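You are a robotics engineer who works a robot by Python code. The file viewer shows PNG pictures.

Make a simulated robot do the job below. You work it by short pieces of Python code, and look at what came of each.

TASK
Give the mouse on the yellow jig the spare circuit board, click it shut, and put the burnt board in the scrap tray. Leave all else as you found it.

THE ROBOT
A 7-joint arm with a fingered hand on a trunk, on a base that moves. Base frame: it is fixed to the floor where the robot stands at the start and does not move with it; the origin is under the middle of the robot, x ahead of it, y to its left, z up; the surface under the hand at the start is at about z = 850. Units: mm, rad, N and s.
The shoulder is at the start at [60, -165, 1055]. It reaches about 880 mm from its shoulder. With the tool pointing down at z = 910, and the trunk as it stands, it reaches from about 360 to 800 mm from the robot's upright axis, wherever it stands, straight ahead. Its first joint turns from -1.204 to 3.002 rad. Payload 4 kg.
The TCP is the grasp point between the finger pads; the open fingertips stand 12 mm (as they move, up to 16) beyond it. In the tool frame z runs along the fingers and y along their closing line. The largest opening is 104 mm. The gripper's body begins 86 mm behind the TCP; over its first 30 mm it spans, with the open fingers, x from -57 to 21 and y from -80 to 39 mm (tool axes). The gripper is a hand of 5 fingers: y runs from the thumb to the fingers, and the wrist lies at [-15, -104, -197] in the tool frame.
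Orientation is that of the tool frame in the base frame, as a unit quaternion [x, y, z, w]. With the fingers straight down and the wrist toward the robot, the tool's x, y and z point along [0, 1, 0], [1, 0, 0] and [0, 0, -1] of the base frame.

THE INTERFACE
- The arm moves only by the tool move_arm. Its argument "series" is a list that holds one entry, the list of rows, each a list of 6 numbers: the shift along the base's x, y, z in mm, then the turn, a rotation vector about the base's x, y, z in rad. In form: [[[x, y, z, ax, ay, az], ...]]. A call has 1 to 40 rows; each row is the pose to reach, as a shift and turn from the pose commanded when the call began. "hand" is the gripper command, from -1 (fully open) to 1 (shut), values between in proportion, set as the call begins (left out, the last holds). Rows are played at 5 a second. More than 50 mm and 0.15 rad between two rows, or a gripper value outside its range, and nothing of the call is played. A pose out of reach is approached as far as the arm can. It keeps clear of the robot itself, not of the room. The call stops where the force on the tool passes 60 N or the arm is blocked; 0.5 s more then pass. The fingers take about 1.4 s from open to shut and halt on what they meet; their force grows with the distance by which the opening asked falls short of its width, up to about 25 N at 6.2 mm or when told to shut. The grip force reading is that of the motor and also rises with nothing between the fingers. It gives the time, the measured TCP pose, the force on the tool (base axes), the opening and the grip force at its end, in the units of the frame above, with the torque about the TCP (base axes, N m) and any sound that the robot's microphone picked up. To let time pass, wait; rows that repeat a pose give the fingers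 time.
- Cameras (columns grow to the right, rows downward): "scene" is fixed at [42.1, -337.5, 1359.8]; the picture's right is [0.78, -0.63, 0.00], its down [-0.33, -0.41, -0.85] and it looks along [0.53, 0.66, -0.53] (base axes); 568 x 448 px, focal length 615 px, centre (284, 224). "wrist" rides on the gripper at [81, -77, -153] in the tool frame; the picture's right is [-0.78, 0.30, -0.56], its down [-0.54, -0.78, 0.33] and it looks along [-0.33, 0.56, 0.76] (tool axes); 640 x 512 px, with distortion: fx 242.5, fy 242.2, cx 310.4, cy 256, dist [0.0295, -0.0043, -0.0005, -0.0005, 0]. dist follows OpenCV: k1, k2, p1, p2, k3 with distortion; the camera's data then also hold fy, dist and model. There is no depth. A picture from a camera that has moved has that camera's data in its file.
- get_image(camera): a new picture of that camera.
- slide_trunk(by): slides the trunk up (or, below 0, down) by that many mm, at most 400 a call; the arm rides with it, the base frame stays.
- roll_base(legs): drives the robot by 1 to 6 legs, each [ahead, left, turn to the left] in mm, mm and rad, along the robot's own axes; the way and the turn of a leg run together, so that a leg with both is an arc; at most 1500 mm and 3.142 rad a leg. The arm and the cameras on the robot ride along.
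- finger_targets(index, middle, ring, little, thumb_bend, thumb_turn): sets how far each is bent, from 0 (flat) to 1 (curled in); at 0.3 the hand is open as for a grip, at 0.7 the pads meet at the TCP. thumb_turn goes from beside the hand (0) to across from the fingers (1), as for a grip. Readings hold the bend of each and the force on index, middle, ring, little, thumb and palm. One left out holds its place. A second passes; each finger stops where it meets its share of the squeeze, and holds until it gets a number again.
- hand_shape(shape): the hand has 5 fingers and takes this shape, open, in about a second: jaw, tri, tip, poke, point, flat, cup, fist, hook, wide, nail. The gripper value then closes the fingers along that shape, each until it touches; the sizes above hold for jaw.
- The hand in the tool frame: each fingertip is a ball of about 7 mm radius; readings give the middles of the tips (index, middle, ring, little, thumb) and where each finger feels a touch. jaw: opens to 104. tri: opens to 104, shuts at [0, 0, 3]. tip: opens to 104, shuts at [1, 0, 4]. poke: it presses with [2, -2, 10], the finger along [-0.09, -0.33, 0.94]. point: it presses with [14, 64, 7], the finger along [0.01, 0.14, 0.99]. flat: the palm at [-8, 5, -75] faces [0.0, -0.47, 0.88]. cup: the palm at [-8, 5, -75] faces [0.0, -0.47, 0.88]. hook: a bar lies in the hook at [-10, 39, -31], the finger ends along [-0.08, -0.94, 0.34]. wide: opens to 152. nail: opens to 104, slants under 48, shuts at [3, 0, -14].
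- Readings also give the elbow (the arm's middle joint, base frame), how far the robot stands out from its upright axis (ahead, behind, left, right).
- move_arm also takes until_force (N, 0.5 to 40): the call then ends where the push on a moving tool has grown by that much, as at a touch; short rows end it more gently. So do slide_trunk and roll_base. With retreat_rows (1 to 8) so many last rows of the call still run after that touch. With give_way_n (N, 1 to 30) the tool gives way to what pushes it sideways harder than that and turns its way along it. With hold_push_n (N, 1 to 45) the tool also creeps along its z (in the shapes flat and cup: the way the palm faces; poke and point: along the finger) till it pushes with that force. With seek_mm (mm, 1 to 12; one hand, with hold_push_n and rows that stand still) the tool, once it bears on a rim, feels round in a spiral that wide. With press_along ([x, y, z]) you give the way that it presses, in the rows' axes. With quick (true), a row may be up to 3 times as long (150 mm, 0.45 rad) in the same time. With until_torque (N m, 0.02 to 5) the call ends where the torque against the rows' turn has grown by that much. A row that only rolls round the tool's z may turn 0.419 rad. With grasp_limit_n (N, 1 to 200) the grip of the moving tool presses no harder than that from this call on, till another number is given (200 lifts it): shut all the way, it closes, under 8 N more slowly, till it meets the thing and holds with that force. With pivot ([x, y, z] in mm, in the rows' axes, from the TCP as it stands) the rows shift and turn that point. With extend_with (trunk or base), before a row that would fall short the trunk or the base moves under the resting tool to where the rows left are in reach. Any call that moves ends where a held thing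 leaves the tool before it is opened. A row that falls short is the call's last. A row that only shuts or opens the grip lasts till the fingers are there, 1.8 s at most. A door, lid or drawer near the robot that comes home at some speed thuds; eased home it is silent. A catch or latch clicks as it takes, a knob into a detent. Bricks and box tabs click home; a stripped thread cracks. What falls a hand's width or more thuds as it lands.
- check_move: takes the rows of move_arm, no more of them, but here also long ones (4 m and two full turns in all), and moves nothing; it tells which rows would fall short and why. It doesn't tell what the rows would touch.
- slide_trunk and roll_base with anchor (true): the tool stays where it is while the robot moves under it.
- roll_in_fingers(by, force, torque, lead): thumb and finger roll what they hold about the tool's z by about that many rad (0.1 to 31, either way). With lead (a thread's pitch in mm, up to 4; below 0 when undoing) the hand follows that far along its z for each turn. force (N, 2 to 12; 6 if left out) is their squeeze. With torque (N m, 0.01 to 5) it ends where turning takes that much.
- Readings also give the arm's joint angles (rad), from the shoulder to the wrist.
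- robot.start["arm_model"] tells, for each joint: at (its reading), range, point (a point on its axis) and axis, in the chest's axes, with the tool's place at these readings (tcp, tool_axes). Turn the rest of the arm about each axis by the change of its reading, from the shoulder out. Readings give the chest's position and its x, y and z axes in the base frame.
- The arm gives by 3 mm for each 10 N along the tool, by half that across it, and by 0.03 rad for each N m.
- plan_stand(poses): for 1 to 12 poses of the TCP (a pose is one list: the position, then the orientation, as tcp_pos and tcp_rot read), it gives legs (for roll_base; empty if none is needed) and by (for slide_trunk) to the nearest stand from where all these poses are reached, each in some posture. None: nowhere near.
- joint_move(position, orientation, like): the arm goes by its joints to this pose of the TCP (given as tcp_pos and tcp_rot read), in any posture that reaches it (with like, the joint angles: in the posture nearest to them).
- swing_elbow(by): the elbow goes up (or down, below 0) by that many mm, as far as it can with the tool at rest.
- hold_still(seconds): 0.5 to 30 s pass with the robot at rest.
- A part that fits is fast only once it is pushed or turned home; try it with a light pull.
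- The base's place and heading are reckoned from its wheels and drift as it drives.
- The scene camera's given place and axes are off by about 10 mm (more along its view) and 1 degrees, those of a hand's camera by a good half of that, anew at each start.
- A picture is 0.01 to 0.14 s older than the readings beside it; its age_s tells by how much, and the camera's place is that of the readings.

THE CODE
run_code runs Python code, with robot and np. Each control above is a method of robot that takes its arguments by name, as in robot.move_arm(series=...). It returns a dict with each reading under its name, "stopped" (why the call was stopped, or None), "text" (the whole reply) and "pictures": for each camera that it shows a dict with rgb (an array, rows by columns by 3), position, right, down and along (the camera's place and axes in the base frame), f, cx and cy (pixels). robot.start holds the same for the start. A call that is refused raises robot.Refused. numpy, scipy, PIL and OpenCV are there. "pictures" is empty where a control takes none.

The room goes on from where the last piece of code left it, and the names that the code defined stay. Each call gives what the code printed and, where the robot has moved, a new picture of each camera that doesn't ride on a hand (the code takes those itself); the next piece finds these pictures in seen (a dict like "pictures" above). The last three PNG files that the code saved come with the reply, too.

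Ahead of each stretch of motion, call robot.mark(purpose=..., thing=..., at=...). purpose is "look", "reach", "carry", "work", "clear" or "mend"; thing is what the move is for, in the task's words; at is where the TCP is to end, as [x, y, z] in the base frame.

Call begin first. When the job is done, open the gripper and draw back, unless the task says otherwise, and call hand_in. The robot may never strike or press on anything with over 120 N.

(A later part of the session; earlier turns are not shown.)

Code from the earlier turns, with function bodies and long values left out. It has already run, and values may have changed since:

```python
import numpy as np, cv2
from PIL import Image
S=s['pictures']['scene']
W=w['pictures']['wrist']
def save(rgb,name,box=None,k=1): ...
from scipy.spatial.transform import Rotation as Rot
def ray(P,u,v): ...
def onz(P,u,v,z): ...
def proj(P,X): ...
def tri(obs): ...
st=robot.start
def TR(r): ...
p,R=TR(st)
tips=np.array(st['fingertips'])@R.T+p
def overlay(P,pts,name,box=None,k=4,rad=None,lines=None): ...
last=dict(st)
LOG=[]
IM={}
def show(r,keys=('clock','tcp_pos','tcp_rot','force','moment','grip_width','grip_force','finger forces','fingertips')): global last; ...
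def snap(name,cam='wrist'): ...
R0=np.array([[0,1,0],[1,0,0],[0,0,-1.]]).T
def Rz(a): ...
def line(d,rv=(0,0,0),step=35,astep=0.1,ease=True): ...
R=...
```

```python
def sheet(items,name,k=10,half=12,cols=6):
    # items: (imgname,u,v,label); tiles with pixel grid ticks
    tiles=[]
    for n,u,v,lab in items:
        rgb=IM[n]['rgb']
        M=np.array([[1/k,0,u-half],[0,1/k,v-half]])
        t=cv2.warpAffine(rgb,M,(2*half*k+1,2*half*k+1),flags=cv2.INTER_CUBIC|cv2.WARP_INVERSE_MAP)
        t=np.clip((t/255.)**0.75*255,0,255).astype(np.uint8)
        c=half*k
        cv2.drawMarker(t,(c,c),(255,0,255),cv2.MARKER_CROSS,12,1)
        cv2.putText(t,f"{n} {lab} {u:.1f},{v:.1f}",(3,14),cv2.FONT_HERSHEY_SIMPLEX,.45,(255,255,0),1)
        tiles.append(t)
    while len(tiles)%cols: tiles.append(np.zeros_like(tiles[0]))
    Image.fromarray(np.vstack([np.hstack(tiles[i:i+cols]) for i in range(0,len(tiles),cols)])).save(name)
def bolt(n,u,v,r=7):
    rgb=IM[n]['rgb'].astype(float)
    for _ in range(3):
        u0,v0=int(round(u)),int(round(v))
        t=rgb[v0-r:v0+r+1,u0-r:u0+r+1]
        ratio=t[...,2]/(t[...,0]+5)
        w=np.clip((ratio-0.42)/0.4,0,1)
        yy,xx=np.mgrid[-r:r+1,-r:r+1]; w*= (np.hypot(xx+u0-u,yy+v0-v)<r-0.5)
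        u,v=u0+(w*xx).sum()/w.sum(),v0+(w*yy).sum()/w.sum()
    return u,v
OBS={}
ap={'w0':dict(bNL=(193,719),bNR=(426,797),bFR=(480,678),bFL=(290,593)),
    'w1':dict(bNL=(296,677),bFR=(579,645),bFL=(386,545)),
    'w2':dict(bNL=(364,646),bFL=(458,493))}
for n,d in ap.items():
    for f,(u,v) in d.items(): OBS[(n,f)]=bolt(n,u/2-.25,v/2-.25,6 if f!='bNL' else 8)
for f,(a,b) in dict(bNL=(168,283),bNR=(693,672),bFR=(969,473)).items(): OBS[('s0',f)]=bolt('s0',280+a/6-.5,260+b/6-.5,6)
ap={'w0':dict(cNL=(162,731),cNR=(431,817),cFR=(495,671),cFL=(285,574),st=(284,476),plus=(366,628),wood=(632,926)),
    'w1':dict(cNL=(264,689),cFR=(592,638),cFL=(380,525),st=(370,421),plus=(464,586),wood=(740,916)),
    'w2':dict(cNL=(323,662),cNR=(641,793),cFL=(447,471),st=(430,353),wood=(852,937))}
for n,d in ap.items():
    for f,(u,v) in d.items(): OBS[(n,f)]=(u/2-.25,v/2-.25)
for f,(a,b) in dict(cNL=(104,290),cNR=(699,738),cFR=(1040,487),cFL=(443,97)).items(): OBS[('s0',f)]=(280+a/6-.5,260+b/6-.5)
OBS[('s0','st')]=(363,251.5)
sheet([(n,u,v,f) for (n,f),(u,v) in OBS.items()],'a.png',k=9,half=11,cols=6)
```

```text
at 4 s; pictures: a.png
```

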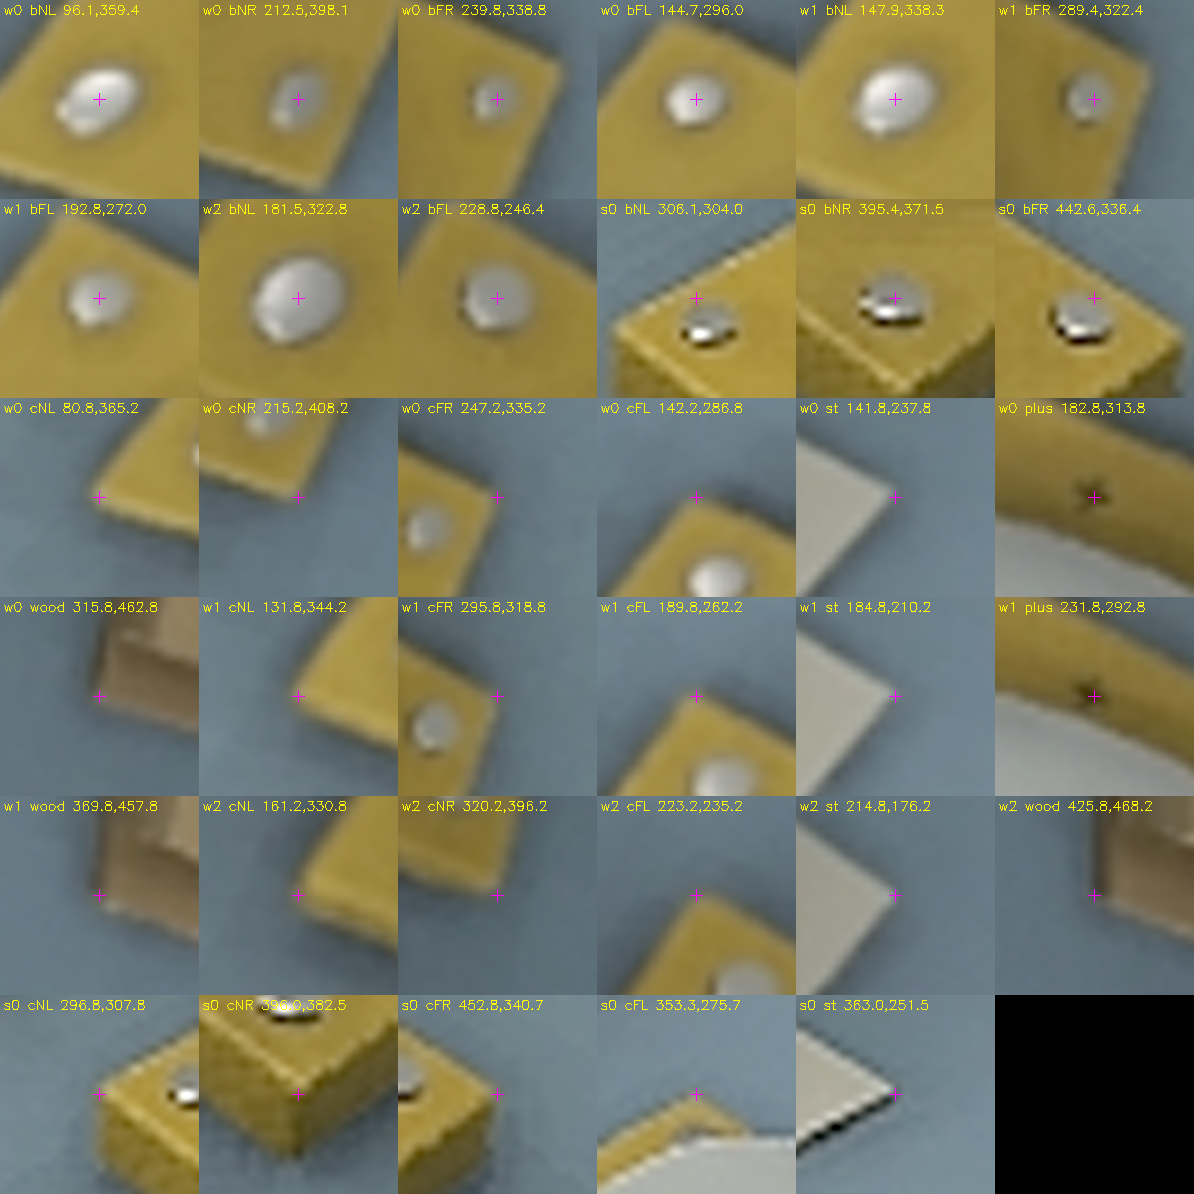

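```python
OBS[('s0','bNL')]=(307.4,306.7);OBS[('s0','bNR')]=(395.0,371.4);OBS[('s0','bFR')]=(441.2,338.2)
OBS[('s0','cNR')]=(396.0,381.8);OBS[('s0','st')]=(363.3,251.2)
OBS[('w0','cNL')]=(80.0,364.8);OBS[('w0','st')]=(141.8,237.3);OBS[('w0','plus')]=(182.3,313.6);OBS[('w1','plus')]=(231.4,292.6)
OBS[('w1','st')]=(185.0,209.8);OBS[('w2','st')]=(215.1,176.8);OBS[('w2','cNL')]=(161.8,329.6);OBS[('w1','cNL')]=(131.4,343.8);OBS[('w1','cFR')]=(295.8,319.2)
OBS[('w0','bFR')]=(239.5,338.9);OBS[('w1','bFR')]=(289.0,322.4)
del OBS[('w2','cNR')]
OBS[('w0','wood')]=(315.8,463.0);OBS[('w1','wood')]=(370.0,459.0);OBS[('w2','wood')]=(426.6,468.6)
sheet([('w2',320,238,'index'),('w2',335,248,'mid'),('w2',281,380,'thumb'),('w0',351,257,'ring'),('s1',361,236,'thumb'),('s1',422,195,'fing'),('s0',413,167,'thumb'),('s0',497,141,'mid')],'a.png',k=9,half=18,cols=4)
```

```text
at 4 s; pictures: a.png
```

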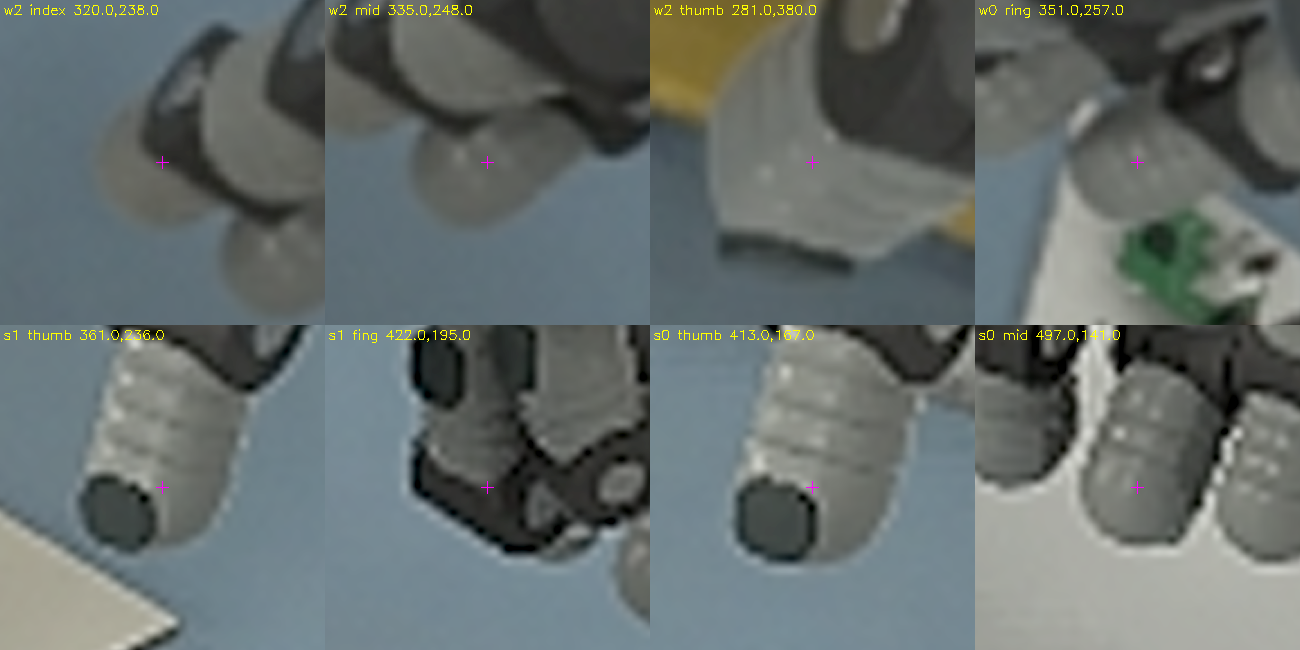

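```python
from scipy.optimize import least_squares
TIP={('w2',0):(320.0,237.8),('w2',1):(334,248),('w2',4):(281.5,379.5),('w0',2):(350.7,256.7),
     ('s1',4):(360.3,235.5),('s0',4):(413.5,167.5),('s0',1):(497.5,140.8),('s0',0):(483,134.5),('s0',2):(512.5,143)}
def camR(P):
    M=np.stack([P['right'],P['down'],P['along']],1); U,_,V=np.linalg.svd(M); return U@V
RM=Rot.from_matrix([Rot.from_quat(IM[n]['rot']).as_matrix().T@camR(IM[n]) for n in ('w0','w0t','w1','w2')]).mean().as_matrix()
TM=np.array([81,-76.3,-152.0])
def toolpose(P):
    if 'dist' in P:
        R=camR(P)@RM.T
        return 0.5*(P['position']-R@TM)+0.5*P['tcp'],R
    return P['tcp'].astype(float),Rot.from_quat(P['rot']).as_matrix()
CAL=dict(w=np.zeros(6),s=np.zeros(6),d={})
def cam(n,cal=None):
    cal=cal or CAL; P=IM[n]; Q=dict(P)
    p,R=toolpose(P); d=cal['d'].get(n,np.zeros(6))
    p=p+d[:3]; R=Rot.from_rotvec(d[3:]).as_matrix()@R
    if 'dist' in P:
        c=cal['w']; Q['position']=p+R@(TM+c[:3]); M=R@RM@Rot.from_rotvec(c[3:]).as_matrix()
    else:
        c=cal['s']; Q['position']=P['position']+c[:3]; M=camR(P)@Rot.from_rotvec(c[3:]).as_matrix()
    Q['right'],Q['down'],Q['along']=M.T; Q['p']=p;Q['R']=R
    return Q
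PTS={}
def bundle(extra=None,verbose=True):
    global CAL,PTS
    feats=sorted({f for _,f in OBS}); ims=sorted({n for n,_ in OBS}|{n for n,_ in TIP})
    X0=[PTS[f] if f in PTS else (tri([(cam(n),*uv) for (n,g),uv in OBS.items() if g==f])[0]) for f in feats]
    x0=np.r_[CAL['w'],CAL['s'],np.concatenate([CAL['d'].get(n,np.zeros(6)) for n in ims]),np.ravel(X0)]
    def unpack(x):
        cal=dict(w=x[:6],s=x[6:12],d={n:x[12+6*i:18+6*i] for i,n in enumerate(ims)})
        return cal,dict(zip(feats,x[12+6*len(ims):].reshape(-1,3)))
    def res(x,det=False):
        cal,X=unpack(x); C={n:cam(n,cal) for n in ims}; r=[];D={}
        for (n,f),uv in OBS.items():
            e=proj(C[n],X[f])[0]-uv; r+=list(e/0.4); D[(n,f)]=e
        for (n,i),uv in TIP.items():
            e=proj(C[n],C[n]['p']+C[n]['R']@IM[n]['tips'][i])[0]-uv; r+=list(e/1.0); D[(n,i)]=e
        r+=list(cal['w']/np.array([4,4,4,.01,.01,.01]))+list(cal['s']/np.array([8,8,8,.017,.017,.017]))
        for n in ims: r+=list(cal['d'][n]/np.array([.7,.7,.7,.0015,.0015,.0015]))
        zc=[X[f][2] for f in ('cNL','cNR','cFR','cFL')]; zb=[X[f][2] for f in ('bNL','bNR','bFR','bFL')]
        r+=list((np.array(zc)-np.mean(zc))/.2)+list((np.array(zb)-np.mean(zb))/.2)
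        r+=list((X['bNL']+X['bFR']-X['bNR']-X['bFL'])/.2)+[(X['bNL']-X['bNR'])@(X['bFR']-X['bNR'])/140/.2]
        if extra: r+=extra(X,cal)
        return D if det else np.array(r)
    sol=least_squares(res,x0,x_scale='jac',loss='soft_l1',f_scale=2)
    CAL,PTS=unpack(sol.x)
    if verbose:
        print('w',CAL['w'][:3],CAL['w'][3:]*1000,'s',CAL['s'][:3],CAL['s'][3:]*1000,'cost',sol.cost)
        for n in ims: print(n,CAL['d'][n][:3],CAL['d'][n][3:]*1000)
        for f in feats: print(f,PTS[f])
        print({k:np.round(v,1).tolist() for k,v in res(sol.x,True).items() if np.abs(v).max()>0.7})
bundle()
```

```text
w [ 0.68 -4.56 -1.77] [ 1.2   7.56 -1.4 ] s [ 0.38 -0.07 -5.82] [-6.01 11.51  1.91] cost 10.873017406299077
s0 [-0.12  0.04 -0.11] [ 0.03  0.   -0.19]
s1 [ 0.23 -0.22  0.04] [-0.    0.01  0.06]
w0 [ 0.17 -0.1  -0.01] [-0.06 -0.29  0.22]
w1 [-0.05 -0.09 -0.23] [-0.18  0.12  0.82]
w2 [-0.23  0.37  0.37] [ 0.15  0.03 -0.82]
bFL [515.48  93.33 863.99]
bFR [517.84 -46.78 863.96]
bNL [435.37  91.94 863.98]
bNR [437.75 -48.16 863.96]
cFL [524.84 102.91 861.49]
cFR [527.6  -56.23 861.45]
cNL [425.99 101.18 861.43]
cNR [428.86 -57.88 861.54]
plus [515.2   42.6  865.35]
st [587.55 144.76 851.09]
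wood [ 406.7  -250.39  847.95]
{('w2', 0): [-0.8, 0.5], ('w0', 2): [1.4, 1.1], ('s0', 4): [0.8, 0.0], ('s0', 0): [-1.0, 0.1], ('s0', 2): [0.7, -0.4]}
at 4 s; pictures: none, as the robot has not moved
```

```python
JC=np.mean([PTS[f] for f in ('bNL','bNR','bFR','bFL')],0); JC[2]=0
dA=PTS['bNR']-PTS['bNL']+PTS['bFR']-PTS['bFL']; YAW=np.arctan2(dA[0],-dA[1])
print(JC,YAW)
EX=np.array([np.cos(YAW),np.sin(YAW),0]);EY=np.array([-np.sin(YAW),np.cos(YAW),0]);EZ=np.array([0,0,1.])
def J(x,y,z): return JC+x*EX+y*EY+z*EZ
def toJ(X): X=np.array(X)-JC; return np.array([X@EX,X@EY,X[2]])
def sup(a,b,z,e=3,y0=0):
    t=np.linspace(0,2*np.pi,100)
    return np.array([J(a*np.sign(np.cos(s))*abs(np.cos(s))**(2/e),y0+b*np.sign(np.sin(s))*abs(np.sin(s))**(2/e),z) for s in t])
overlay(cam('s0'),None,'a.png',(310,265,440,370),9,lines=[sup(31,52,872)])
overlay(cam('w2'),None,'b.png',(200,250,340,370),8,lines=[sup(31,52,872)])
overlay(cam('w0'),None,'c.png',(115,300,240,395),9,lines=[sup(31,52,872)])
```

```text
[476.61  22.58   0.  ] 0.01689123234405717
at 4 s; pictures: a.png, b.png, c.png
```

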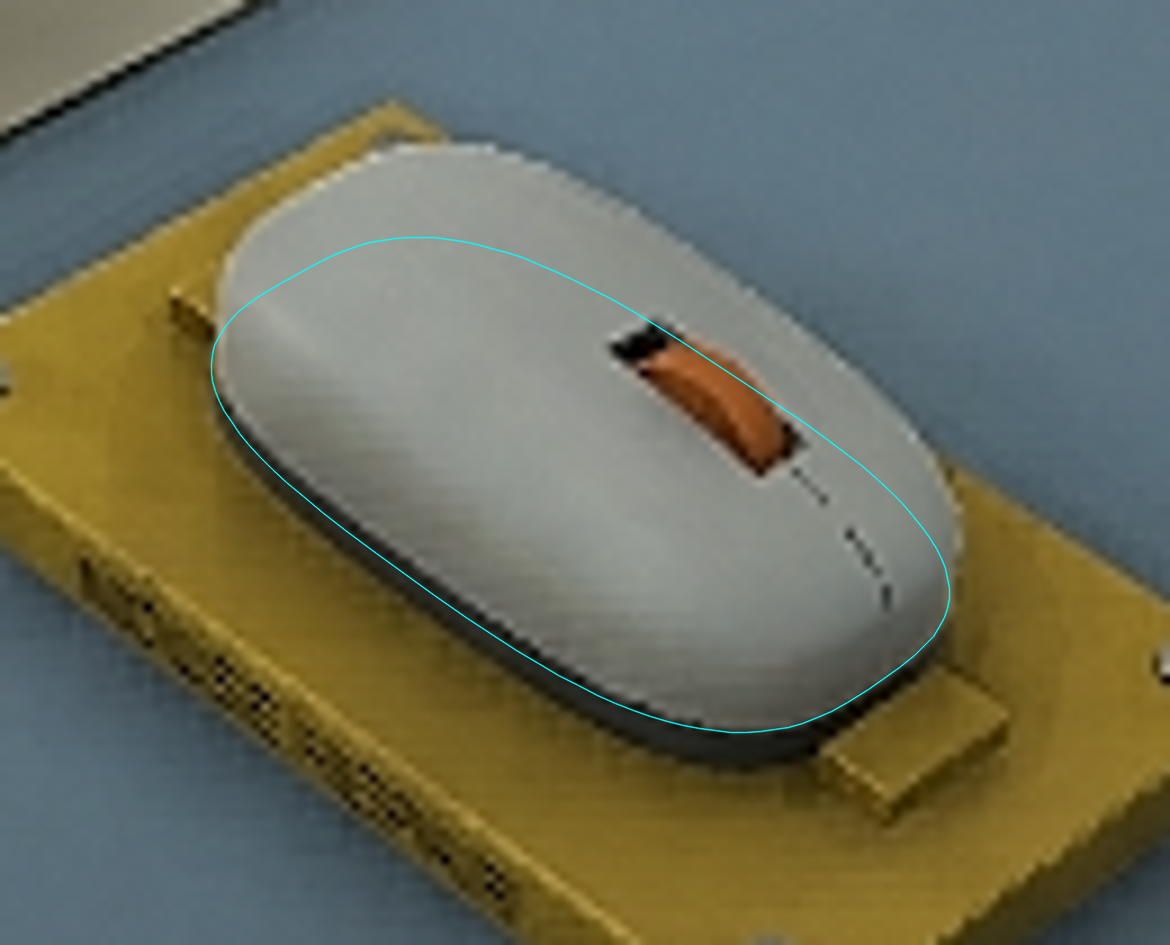

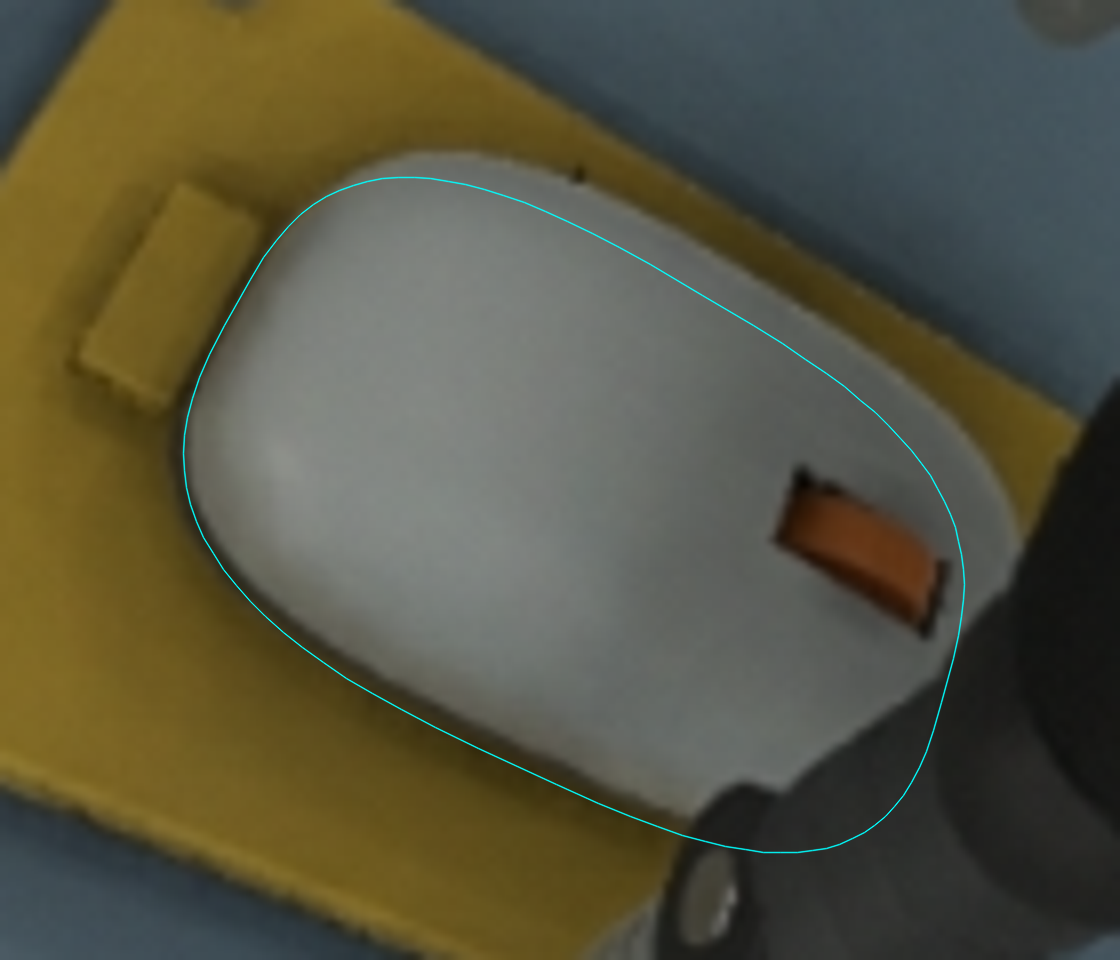

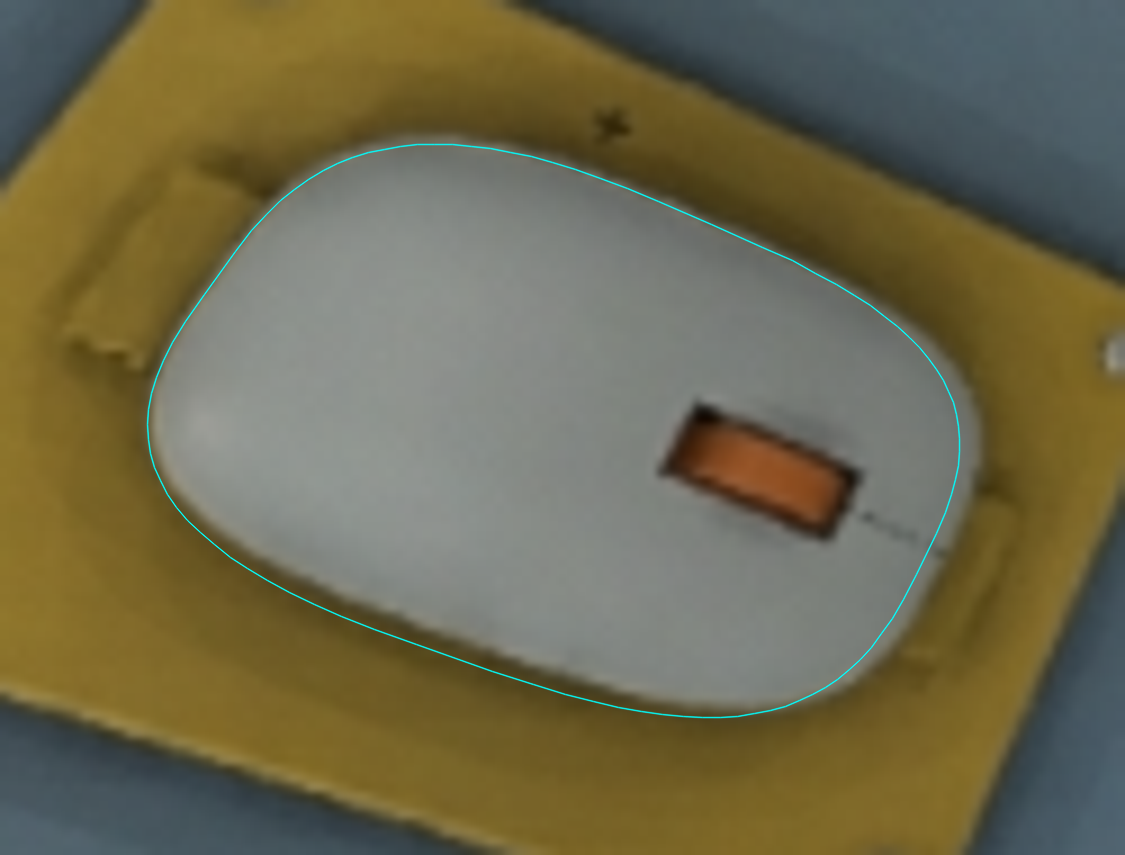

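```python
def crop_uv(box,k,a,b): return (box[0]+a/k-.5,box[1]+b/k-.5)
sl_s=[(610,347),(657,320),(805,440),(760,476)]; sl_w2=[(772,540),(803,466),(947,565),(926,638)]; sl_w0=[(658,470),(700,402),(863,475),(828,542)]
SLOT=[]
for a,b,c in zip(sl_s,sl_w2,sl_w0):
    X,e=tri([(cam('s0'),*crop_uv((310,265),9,*a)),(cam('w2'),*crop_uv((200,250),8,*b)),(cam('w0'),*crop_uv((115,300),9,*c))]); SLOT.append(X); print(toJ(X),e)
def here(n=None):
    P=robot.get_image(camera='wrist')['pictures']['wrist']
    return toolpose(dict(P,tcp=np.array(last['tcp_pos'])))
def H(w): return float(1-2*w/104)
CMD=np.array([521.,-19,1092])+[-40,41,-158]
p,R=here(); print('now',p,'cmd est',CMD, Rot.from_matrix(R@R0.T).as_rotvec()*1000)
tgt=J(0,0,887)
robot.mark(purpose="reach",thing="the mouse's top shell",at=tgt.tolist())
show(robot.move_arm(series=[line(tgt-p,(0,0,YAW),step=16)],hand=H(80)))
snap('w3');snap('s3','scene')
p,R=here(); print(toJ(p),Rot.from_matrix(R@R0.T).as_rotvec()*1000)
overlay(cam('w3'),last['fingertips']@R.T+p,'a.png',(200,200,400,420),5,7,lines=[sup(29,51,872)])
overlay(cam('s3'),last['fingertips']@R.T+p,'b.png',(290,230,460,400),6,7,lines=[sup(29,51,872)])
```

```text
[ -4.24  -7.39 899.79] [0.2, 0.1, 0.1]
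[  4.88  -7.76 899.87] [0.3, 0.3, 0.2]
[  4.83 -32.68 895.94] [0.1, 0.2, 0.2]
[ -4.17 -32.95 895.29] [0.2, 0.2, 0.2]
now [478.96  25.3  933.77] cmd est [481.  22. 934.] [1.62 1.59 0.74]
stopped: None | clock=5.2 tcp_pos=[478.1, 21.4, 887.7] tcp_rot=[0.7, 0.714, 0.0, -0.003] force=[0.7, 0.1, -0.2] moment=[0.02, 0.01, 0.01] grip_width=79.1 grip_force=0.2 finger forces=[0.0, 0.1, 0.0, 0.0, 0.0, 0.0] fingertips=[[9.8, 47.3, 4.3], [-9.5, 47.4, 3.8], [-25.1, -7.1, -55.8], [-36.8, -7.5, -61.8], [0.8, -47.9, 3.0]]
  + joints allow a turn about the tool's z of [5.236, -1.047]
[  1.52  -0.84 887.87] [ 4.25  2.99 15.59]
at 5 s; pictures: scene, a.png, b.png
```

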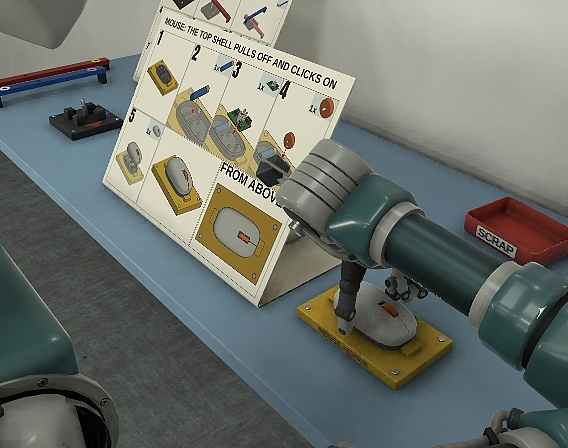

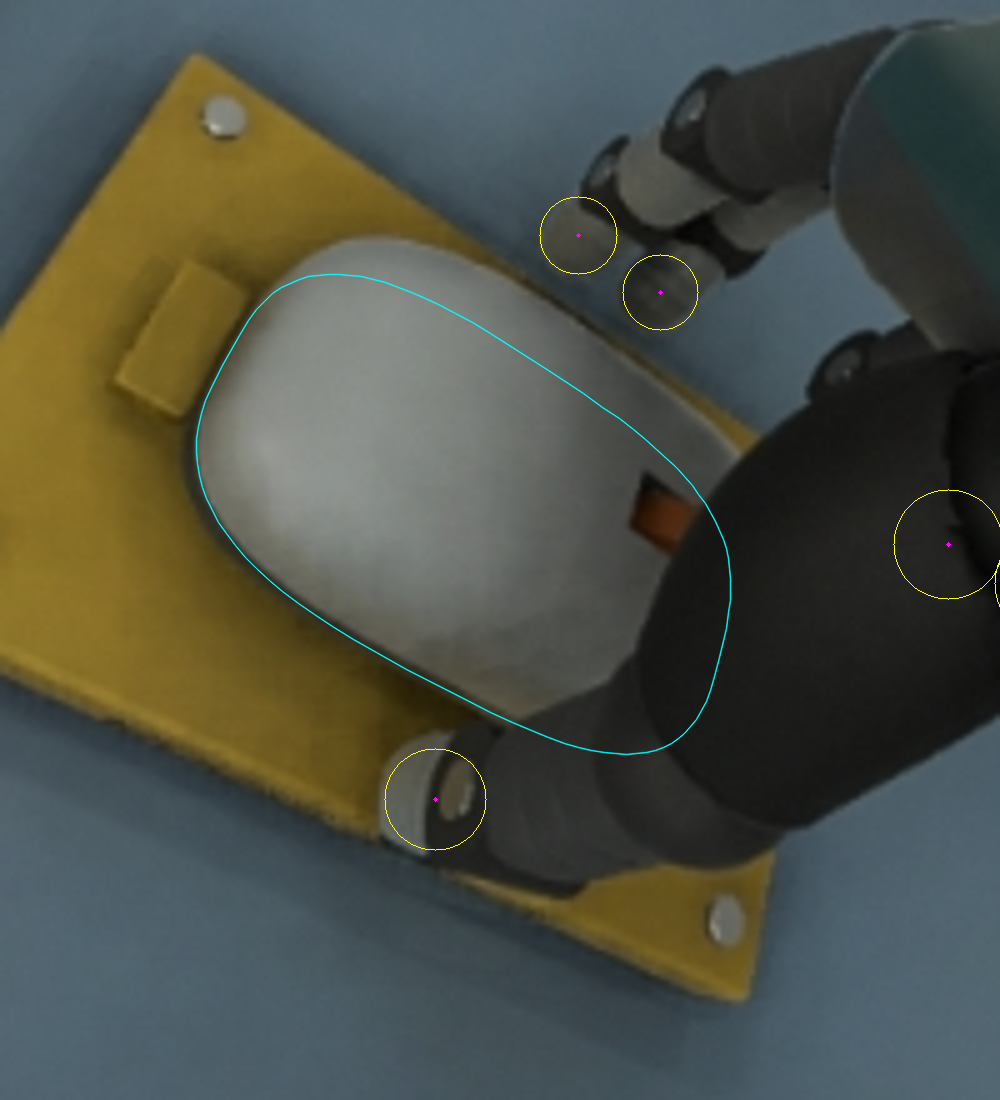

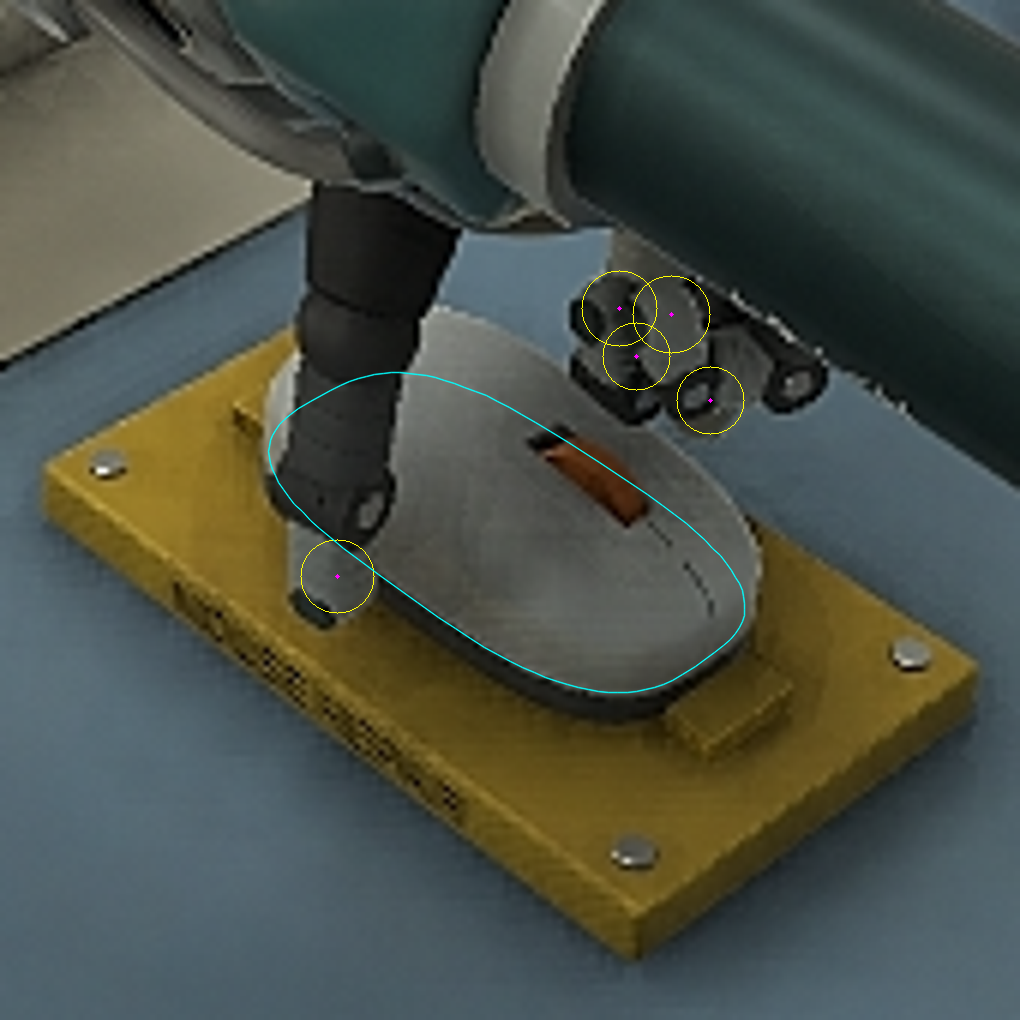

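```python
Z6=[0.]*6
show(robot.move_arm(series=[[[-1.2,0.6,-5,0,0,0]]]))
show(robot.move_arm(series=[[Z6,Z6,Z6]],hand=1))
snap('w4');snap('s4','scene')
p,R=here(); print(toJ(p),Rot.from_matrix(R@R0.T).as_rotvec()*1000)
print(last['text'])
overlay(cam('w4'),last['fingertips']@R.T+p,'a.png',(200,200,400,420),5,7,lines=[sup(29,51,872)])
overlay(cam('s4'),last['fingertips']@R.T+p,'b.png',(290,230,460,400),6,7,lines=[sup(29,51,872)])
```

```text
stopped: None | clock=5.8 tcp_pos=[477.7, 22.1, 882.2] tcp_rot=[0.7, 0.714, 0.0, -0.003] force=[-0.4, -1.2, -0.9] moment=[0.0, -0.02, 0.0] grip_width=79.1 grip_force=0.1 finger forces=[0.1, 0.0, 0.0, 0.0, 0.0, 0.0] fingertips=[[9.8, 47.3, 4.3], [-9.5, 47.4, 3.8], [-25.1, -7.1, -55.8], [-36.8, -7.5, -61.8], [0.8, -47.9, 3.0]]
  + joints allow a turn about the tool's z of [5.236, -1.047]
stopped: None | clock=7.7 tcp_pos=[477.4, 22.2, 882.2] tcp_rot=[0.7, 0.714, 0.0, -0.003] force=[0.0, 0.2, 0.3] moment=[0.01, 0.06, -0.03] grip_width=48.5 grip_force=25.7 finger forces=[11.8, 11.8, 0.1, 0.0, 23.8, 0.0] fingertips=[[9.5, 31.8, 3.3], [-8.8, 33.4, 4.1], [-24.9, -7.6, -59.9], [-35.1, -8.1, -65.3], [0.0, -34.4, 2.7]]
  + mean force [0.03, -0.08, 0.08]
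  + touch [[8.9, 28.2, 4.2], [-8.3, 27.2, 4.0], None, None, [-0.2, -28.9, 2.8]]
  + joints allow a turn about the tool's z of [5.236, -1.047]
[  1.61  -0.82 882.53] [ 3.29  2.38 16.55]
clock: 7.7
tcp_pos: [477.4, 22.2, 882.2]
tcp_rot: [0.7, 0.714, 0.0, -0.003]
force: [0.0, 0.2, 0.3]
mean force: [0.03, -0.08, 0.08]
moment: [0.01, 0.06, -0.03]
grip_width: 48.5
grip_force: 25.7
shape: tri
bend: [0.5, 0.5, 0.98, 0.99, 0.53, 1.0]
finger forces: [11.8, 11.8, 0.1, 0.0, 23.8, 0.0]
fingertips: [[9.5, 31.8, 3.3], [-8.8, 33.4, 4.1], [-24.9, -7.6, -59.9], [-35.1, -8.1, -65.3], [0.0, -34.4, 2.7]]
touch: [[8.9, 28.2, 4.2], [-8.3, 27.2, 4.0], -, -, [-0.2, -28.9, 2.8]]
joint angles: [1.571, 0.508, -1.489, 2.126, -2.175, 1.642, -1.587]
elbow: [366.6, -312.3, 1060.1]
joints allow a turn about the tool's z of: [5.236, -1.047]
trunk travel left (down, up): [-550.0, 360.0]
robot x, y, heading: [-2.3, 4.4, 0.003]
stands out: [545.0, 240.0, 240.0, 378.0]
chest position: [3.5, -0.4, 1056.5]
chest axes: [[1.0, 0.0, -0.0025], [0.0, 1.0, 0.0017], [0.0025, -0.0017, 1.0]]
at 8 s; pictures: scene, a.png, b.png
```

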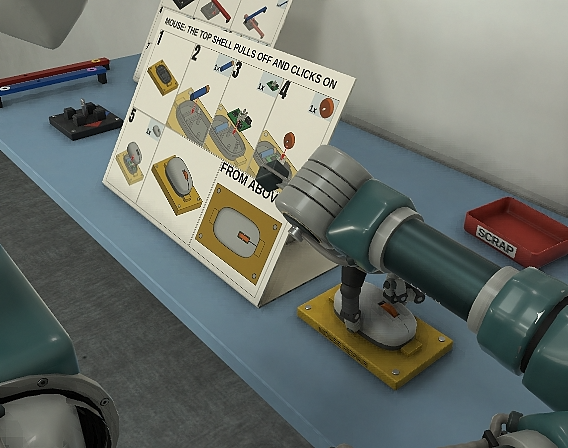

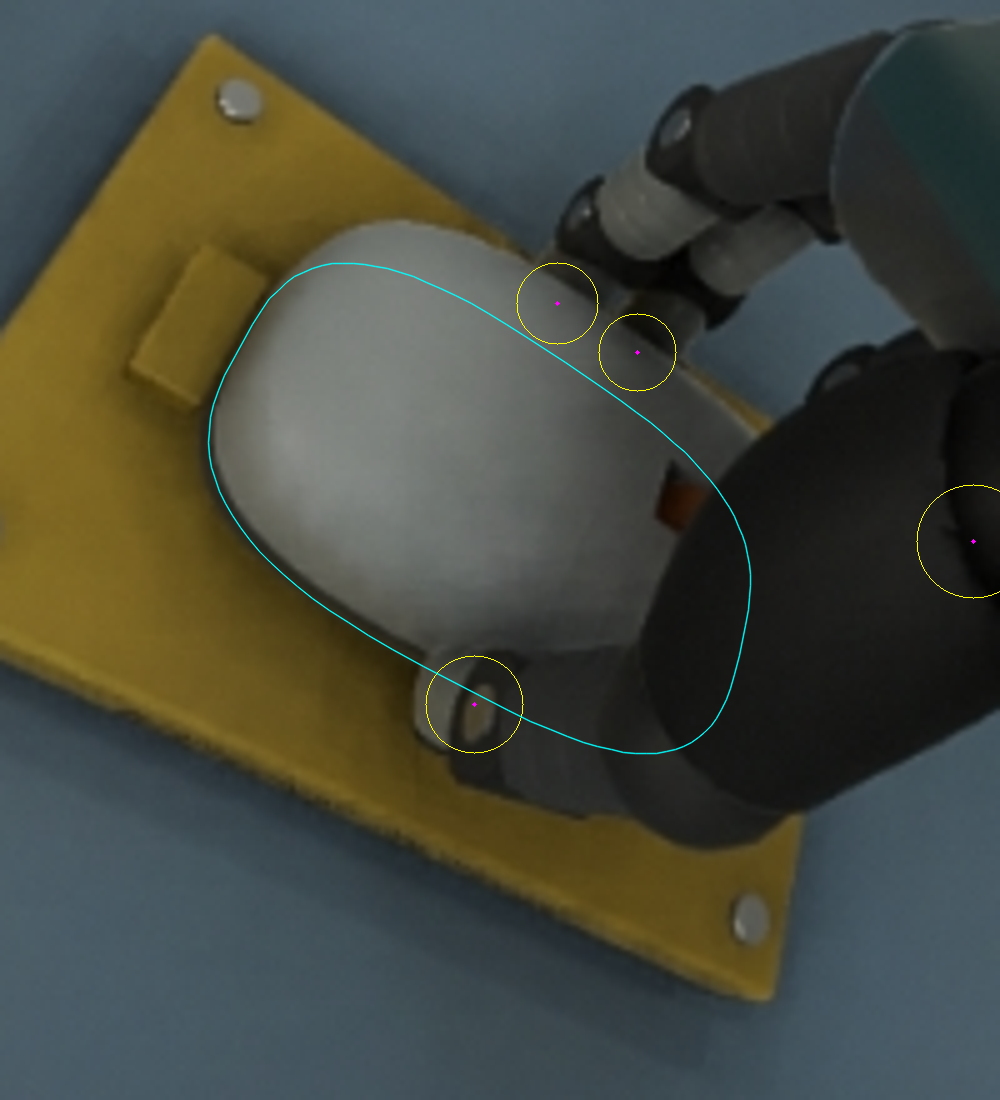

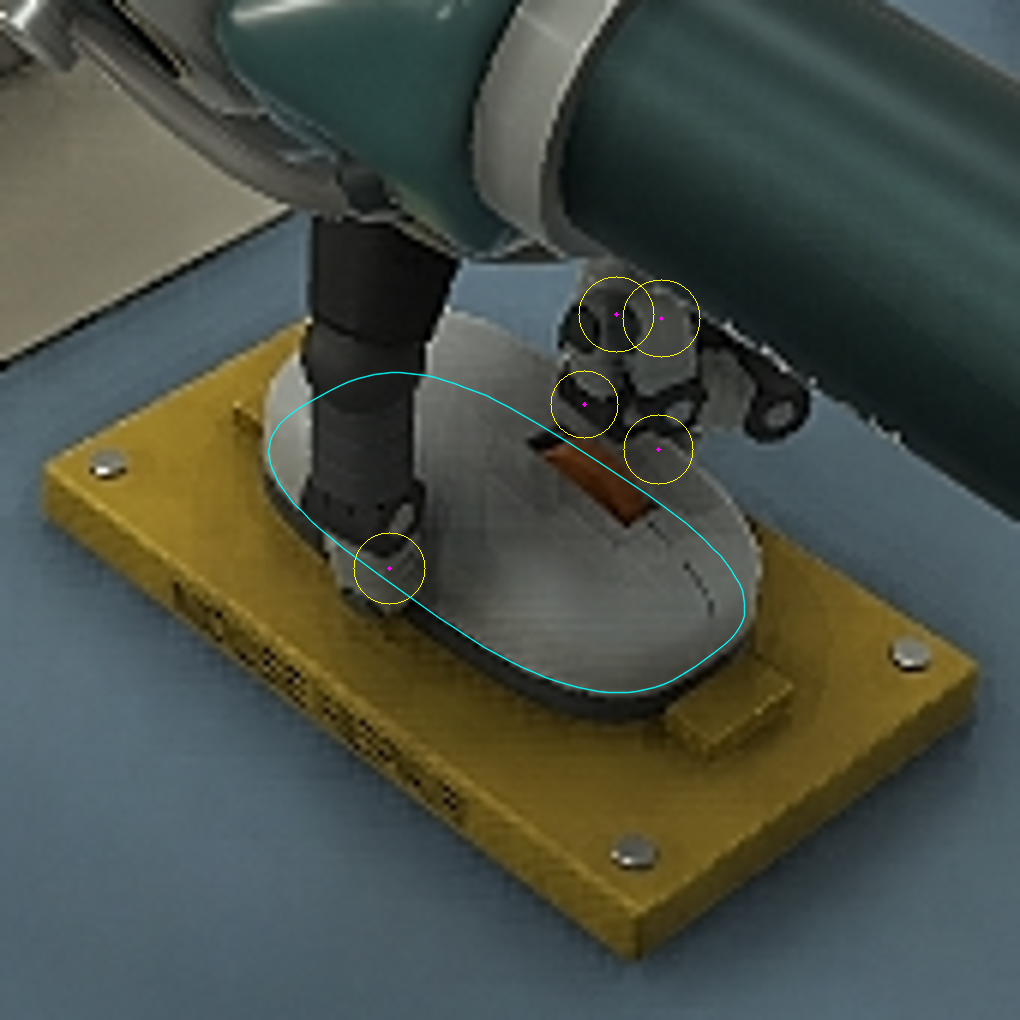

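```python
SHELL_GRIP=(p.copy(),R.copy(),list(last['tcp_pos']))
robot.mark(purpose="work",thing="the mouse's top shell",at=(p+[0,0,14]).tolist())
show(robot.move_arm(series=[[[0,0,z,0,0,0] for z in (1.5,3,4.5,6,8,10,12,14)]],until_force=30))
snap('w5');snap('s5','scene')
p,R=here(); print(toJ(p),Rot.from_matrix(R@R0.T).as_rotvec()*1000)
overlay(cam('w5'),None,'a.png',(200,200,400,420),5)
overlay(cam('s5'),None,'b.png',(290,230,460,400),6)
```

```text
stopped: None | clock=9.6 tcp_pos=[477.1, 22.2, 895.9] tcp_rot=[0.701, 0.713, 0.0, -0.003] force=[-0.6, 0.9, 0.8] moment=[-0.02, -0.01, 0.01] grip_width=45.7 grip_force=25.3 finger forces=[12.7, 12.7, 0.1, 0.0, 25.4, 0.1] fingertips=[[9.5, 31.8, 3.3], [-8.2, 32.5, 4.1], [-25.1, -4.6, -65.6], [-36.4, -5.3, -70.6], [0.0, -34.4, 2.7]]
  + touch [[9.1, 27.6, 4.5], [-8.9, 28.2, 4.8], None, None, [0.0, -29.7, 3.7]]
  + joints allow a turn about the tool's z of [5.236, -1.047]
  + heard pop
[  0.22  -0.41 896.33] [ 4.66  2.06 16.16]
at 10 s; pictures: scene, a.png, b.png
```

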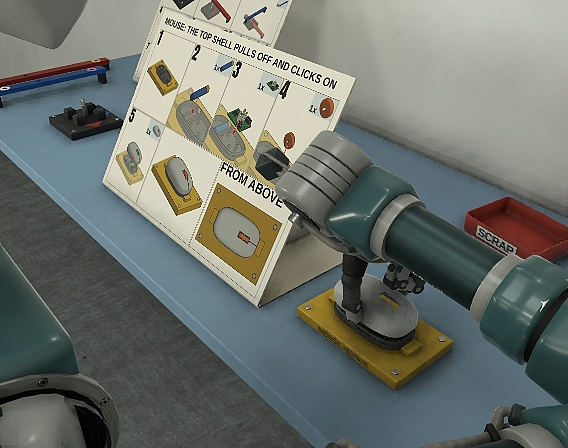

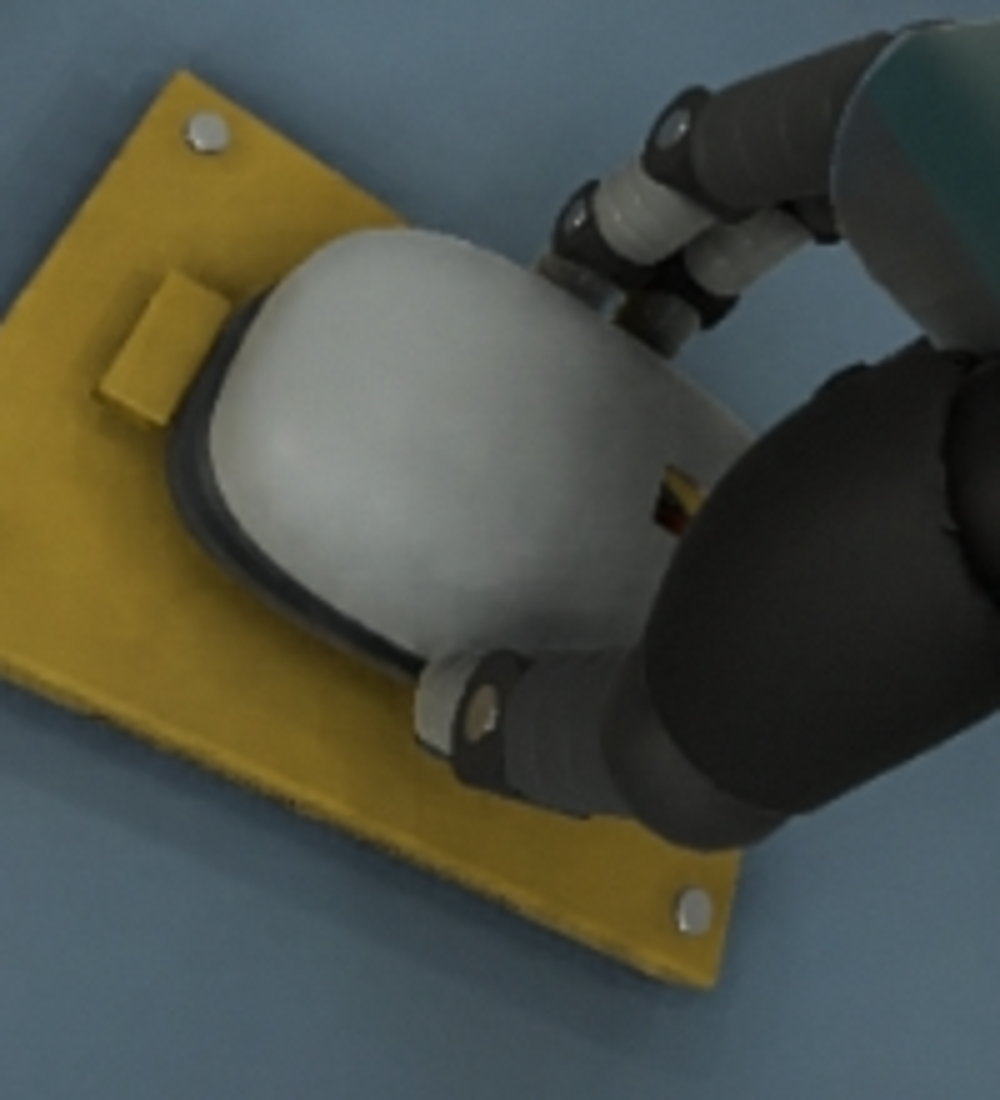

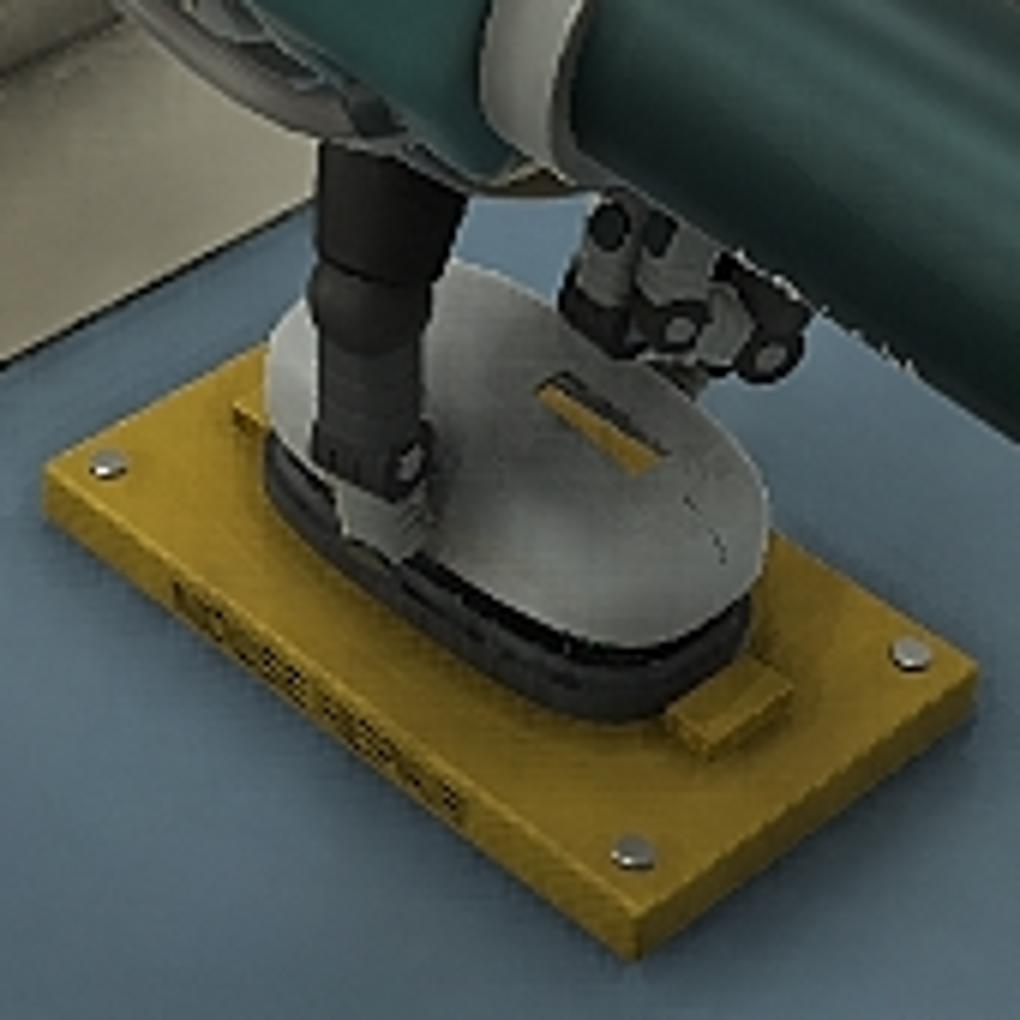

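```python
print('purple tip',tri([(cam('w0'),770/2,920/2),(cam('w1'),912/2,912/2)]))
print('purple base',tri([(cam('w0'),685/2,889/2),(cam('w1'),795/2,878/2),(cam('w2'),908/2,890/2)]))
print('white tip',tri([(cam('w0'),836/2,943/2),(cam('w1'),950/2,940/2)]))
for tgt in ([480,-135,930],[480,-135,860],[620,0,860]):
    r=robot.check_move(series=[[list(map(float,np.array(tgt)-p))+[0,0,0]]]); print(r['text'])
print(last['elbow'])
print(onz(cam('w0t'),320+228/12,230+548/12,850),onz(cam('w0t'),320+315/12,230+243/12,850),onz(cam('w0'),320+612/12,230+472/12,850))
```

```text
purple tip (array([ 442.18, -282.09,  953.07]), [0.1, 0.1])
purple base (array([ 441.62, -282.5 ,  865.29]), [0.6, 0.9, 0.7])
white tip (array([ 444.7 , -438.49,  893.6 ]), [0.3, 0.3])
every row is in reach
fingertips at the last pose, as now bent (base frame): [[512.0, -126.0, 927.0], [512.0, -143.0, 927.0], [476.0, -160.0, 997.0], [476.0, -172.0, 1002.0], [446.0, -136.0, 928.0]]
every row is in reach
fingertips at the last pose, as now bent (base frame): [[512.0, -126.0, 857.0], [512.0, -143.0, 857.0], [476.0, -160.0, 927.0], [476.0, -172.0, 932.0], [446.0, -136.0, 858.0]]
every row is in reach
fingertips at the last pose, as now bent (base frame): [[652.0, 9.0, 857.0], [652.0, -8.0, 857.0], [616.0, -25.0, 927.0], [616.0, -37.0, 932.0], [586.0, -1.0, 858.0]]
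[368.3, -315.6, 1065.6]
[ 731.92 -197.87  850.  ] [ 808.   -198.39  850.  ] [ 807.43 -286.77  850.  ]
at 10 s; pictures: scene
```

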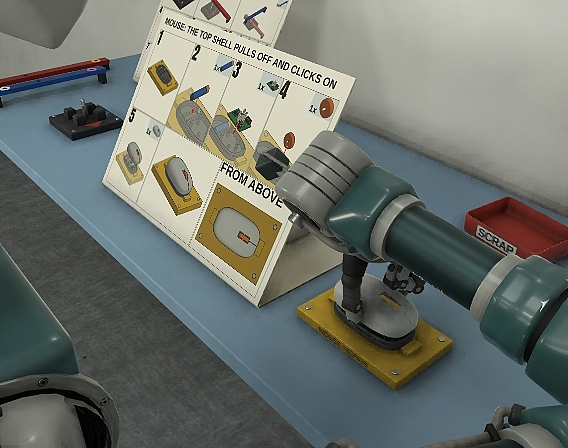

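```python
def path(wps,rv=(0,0,0),vmax=38,v0=10,v1=7,blend=20,rspan=(0.15,0.85)):
    """wps: relative waypoints; rounded corners, eased speed (mm a row)"""
    W_=[np.zeros(3)]+[np.array(w,float) for w in wps]; pts=[W_[0]]
    for i in range(1,len(W_)-1):
        a,b,c=W_[i-1],W_[i],W_[i+1]
        r1=min(blend,np.linalg.norm(b-a)/2); r2=min(blend,np.linalg.norm(c-b)/2)
        s=b+(a-b)/np.linalg.norm(a-b)*r1; e=b+(c-b)/np.linalg.norm(c-b)*r2
        for t in np.linspace(0,1,12): pts.append((1-t)**2*s+2*t*(1-t)*b+t*t*e)
    pts.append(W_[-1]); pts=np.array(pts)
    L=np.r_[0,np.cumsum(np.linalg.norm(np.diff(pts,axis=0),axis=1))]; T=L[-1]
    ss=np.linspace(0,T,400); v=np.minimum(vmax,np.minimum(np.sqrt(v0**2+2*10*ss),np.sqrt(v1**2+2*8*(T-ss))))
    tt=np.r_[0,np.cumsum(np.diff(ss)/v[1:])]; n=max(1,int(np.ceil(tt[-1])))
    sq=np.interp(np.arange(1,n+1)/n*tt[-1],tt,ss); rows=[]
    for s in sq:
        u=np.clip((s/T-rspan[0])/(rspan[1]-rspan[0]),0,1); u=3*u*u-2*u**3
        rows.append([float(np.interp(s,L,pts[:,k])) for k in range(3)]+[float(x*u) for x in rv])
    return rows
SHELL_AT=np.array([480.,-132,862])
robot.mark(purpose="carry",thing="the mouse's top shell",at=SHELL_AT.tolist())
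d=SHELL_AT-p
show(robot.move_arm(series=[path([[0,0,50],[d[0],d[1],50],[d[0],d[1],d[2]+10]],blend=25)]))
snap('w6');snap('s6','scene')
p,R=here(); print(p,last['elbow'])
save(IM['w6']['rgb'],'a.png',None,2)
overlay(cam('s6'),None,'b.png',(310,260,440,380),9)
```

```text
stopped: None | clock=11.9 tcp_pos=[480.6, -132.4, 871.5] tcp_rot=[0.701, 0.714, 0.001, 0.0] force=[-0.5, 0.4, -0.3] moment=[0.0, 0.02, 0.02] grip_width=45.7 grip_force=25.1 finger forces=[12.9, 12.3, 0.0, 0.1, 25.3, 0.0] fingertips=[[9.5, 31.8, 3.3], [-8.2, 32.5, 4.1], [-25.0, -3.2, -66.0], [-36.4, -5.3, -70.6], [0.0, -34.4, 2.7]]
  + touch [[8.2, 28.0, 3.9], [-7.9, 27.3, 4.1], None, None, [-1.1, -29.8, 3.3]]
  + joints allow a turn about the tool's z of [5.236, -0.698]
[ 480.04 -132.62  871.46] [256.3, -442.0, 1038.7]
at 12 s; pictures: scene, a.png, b.png
```

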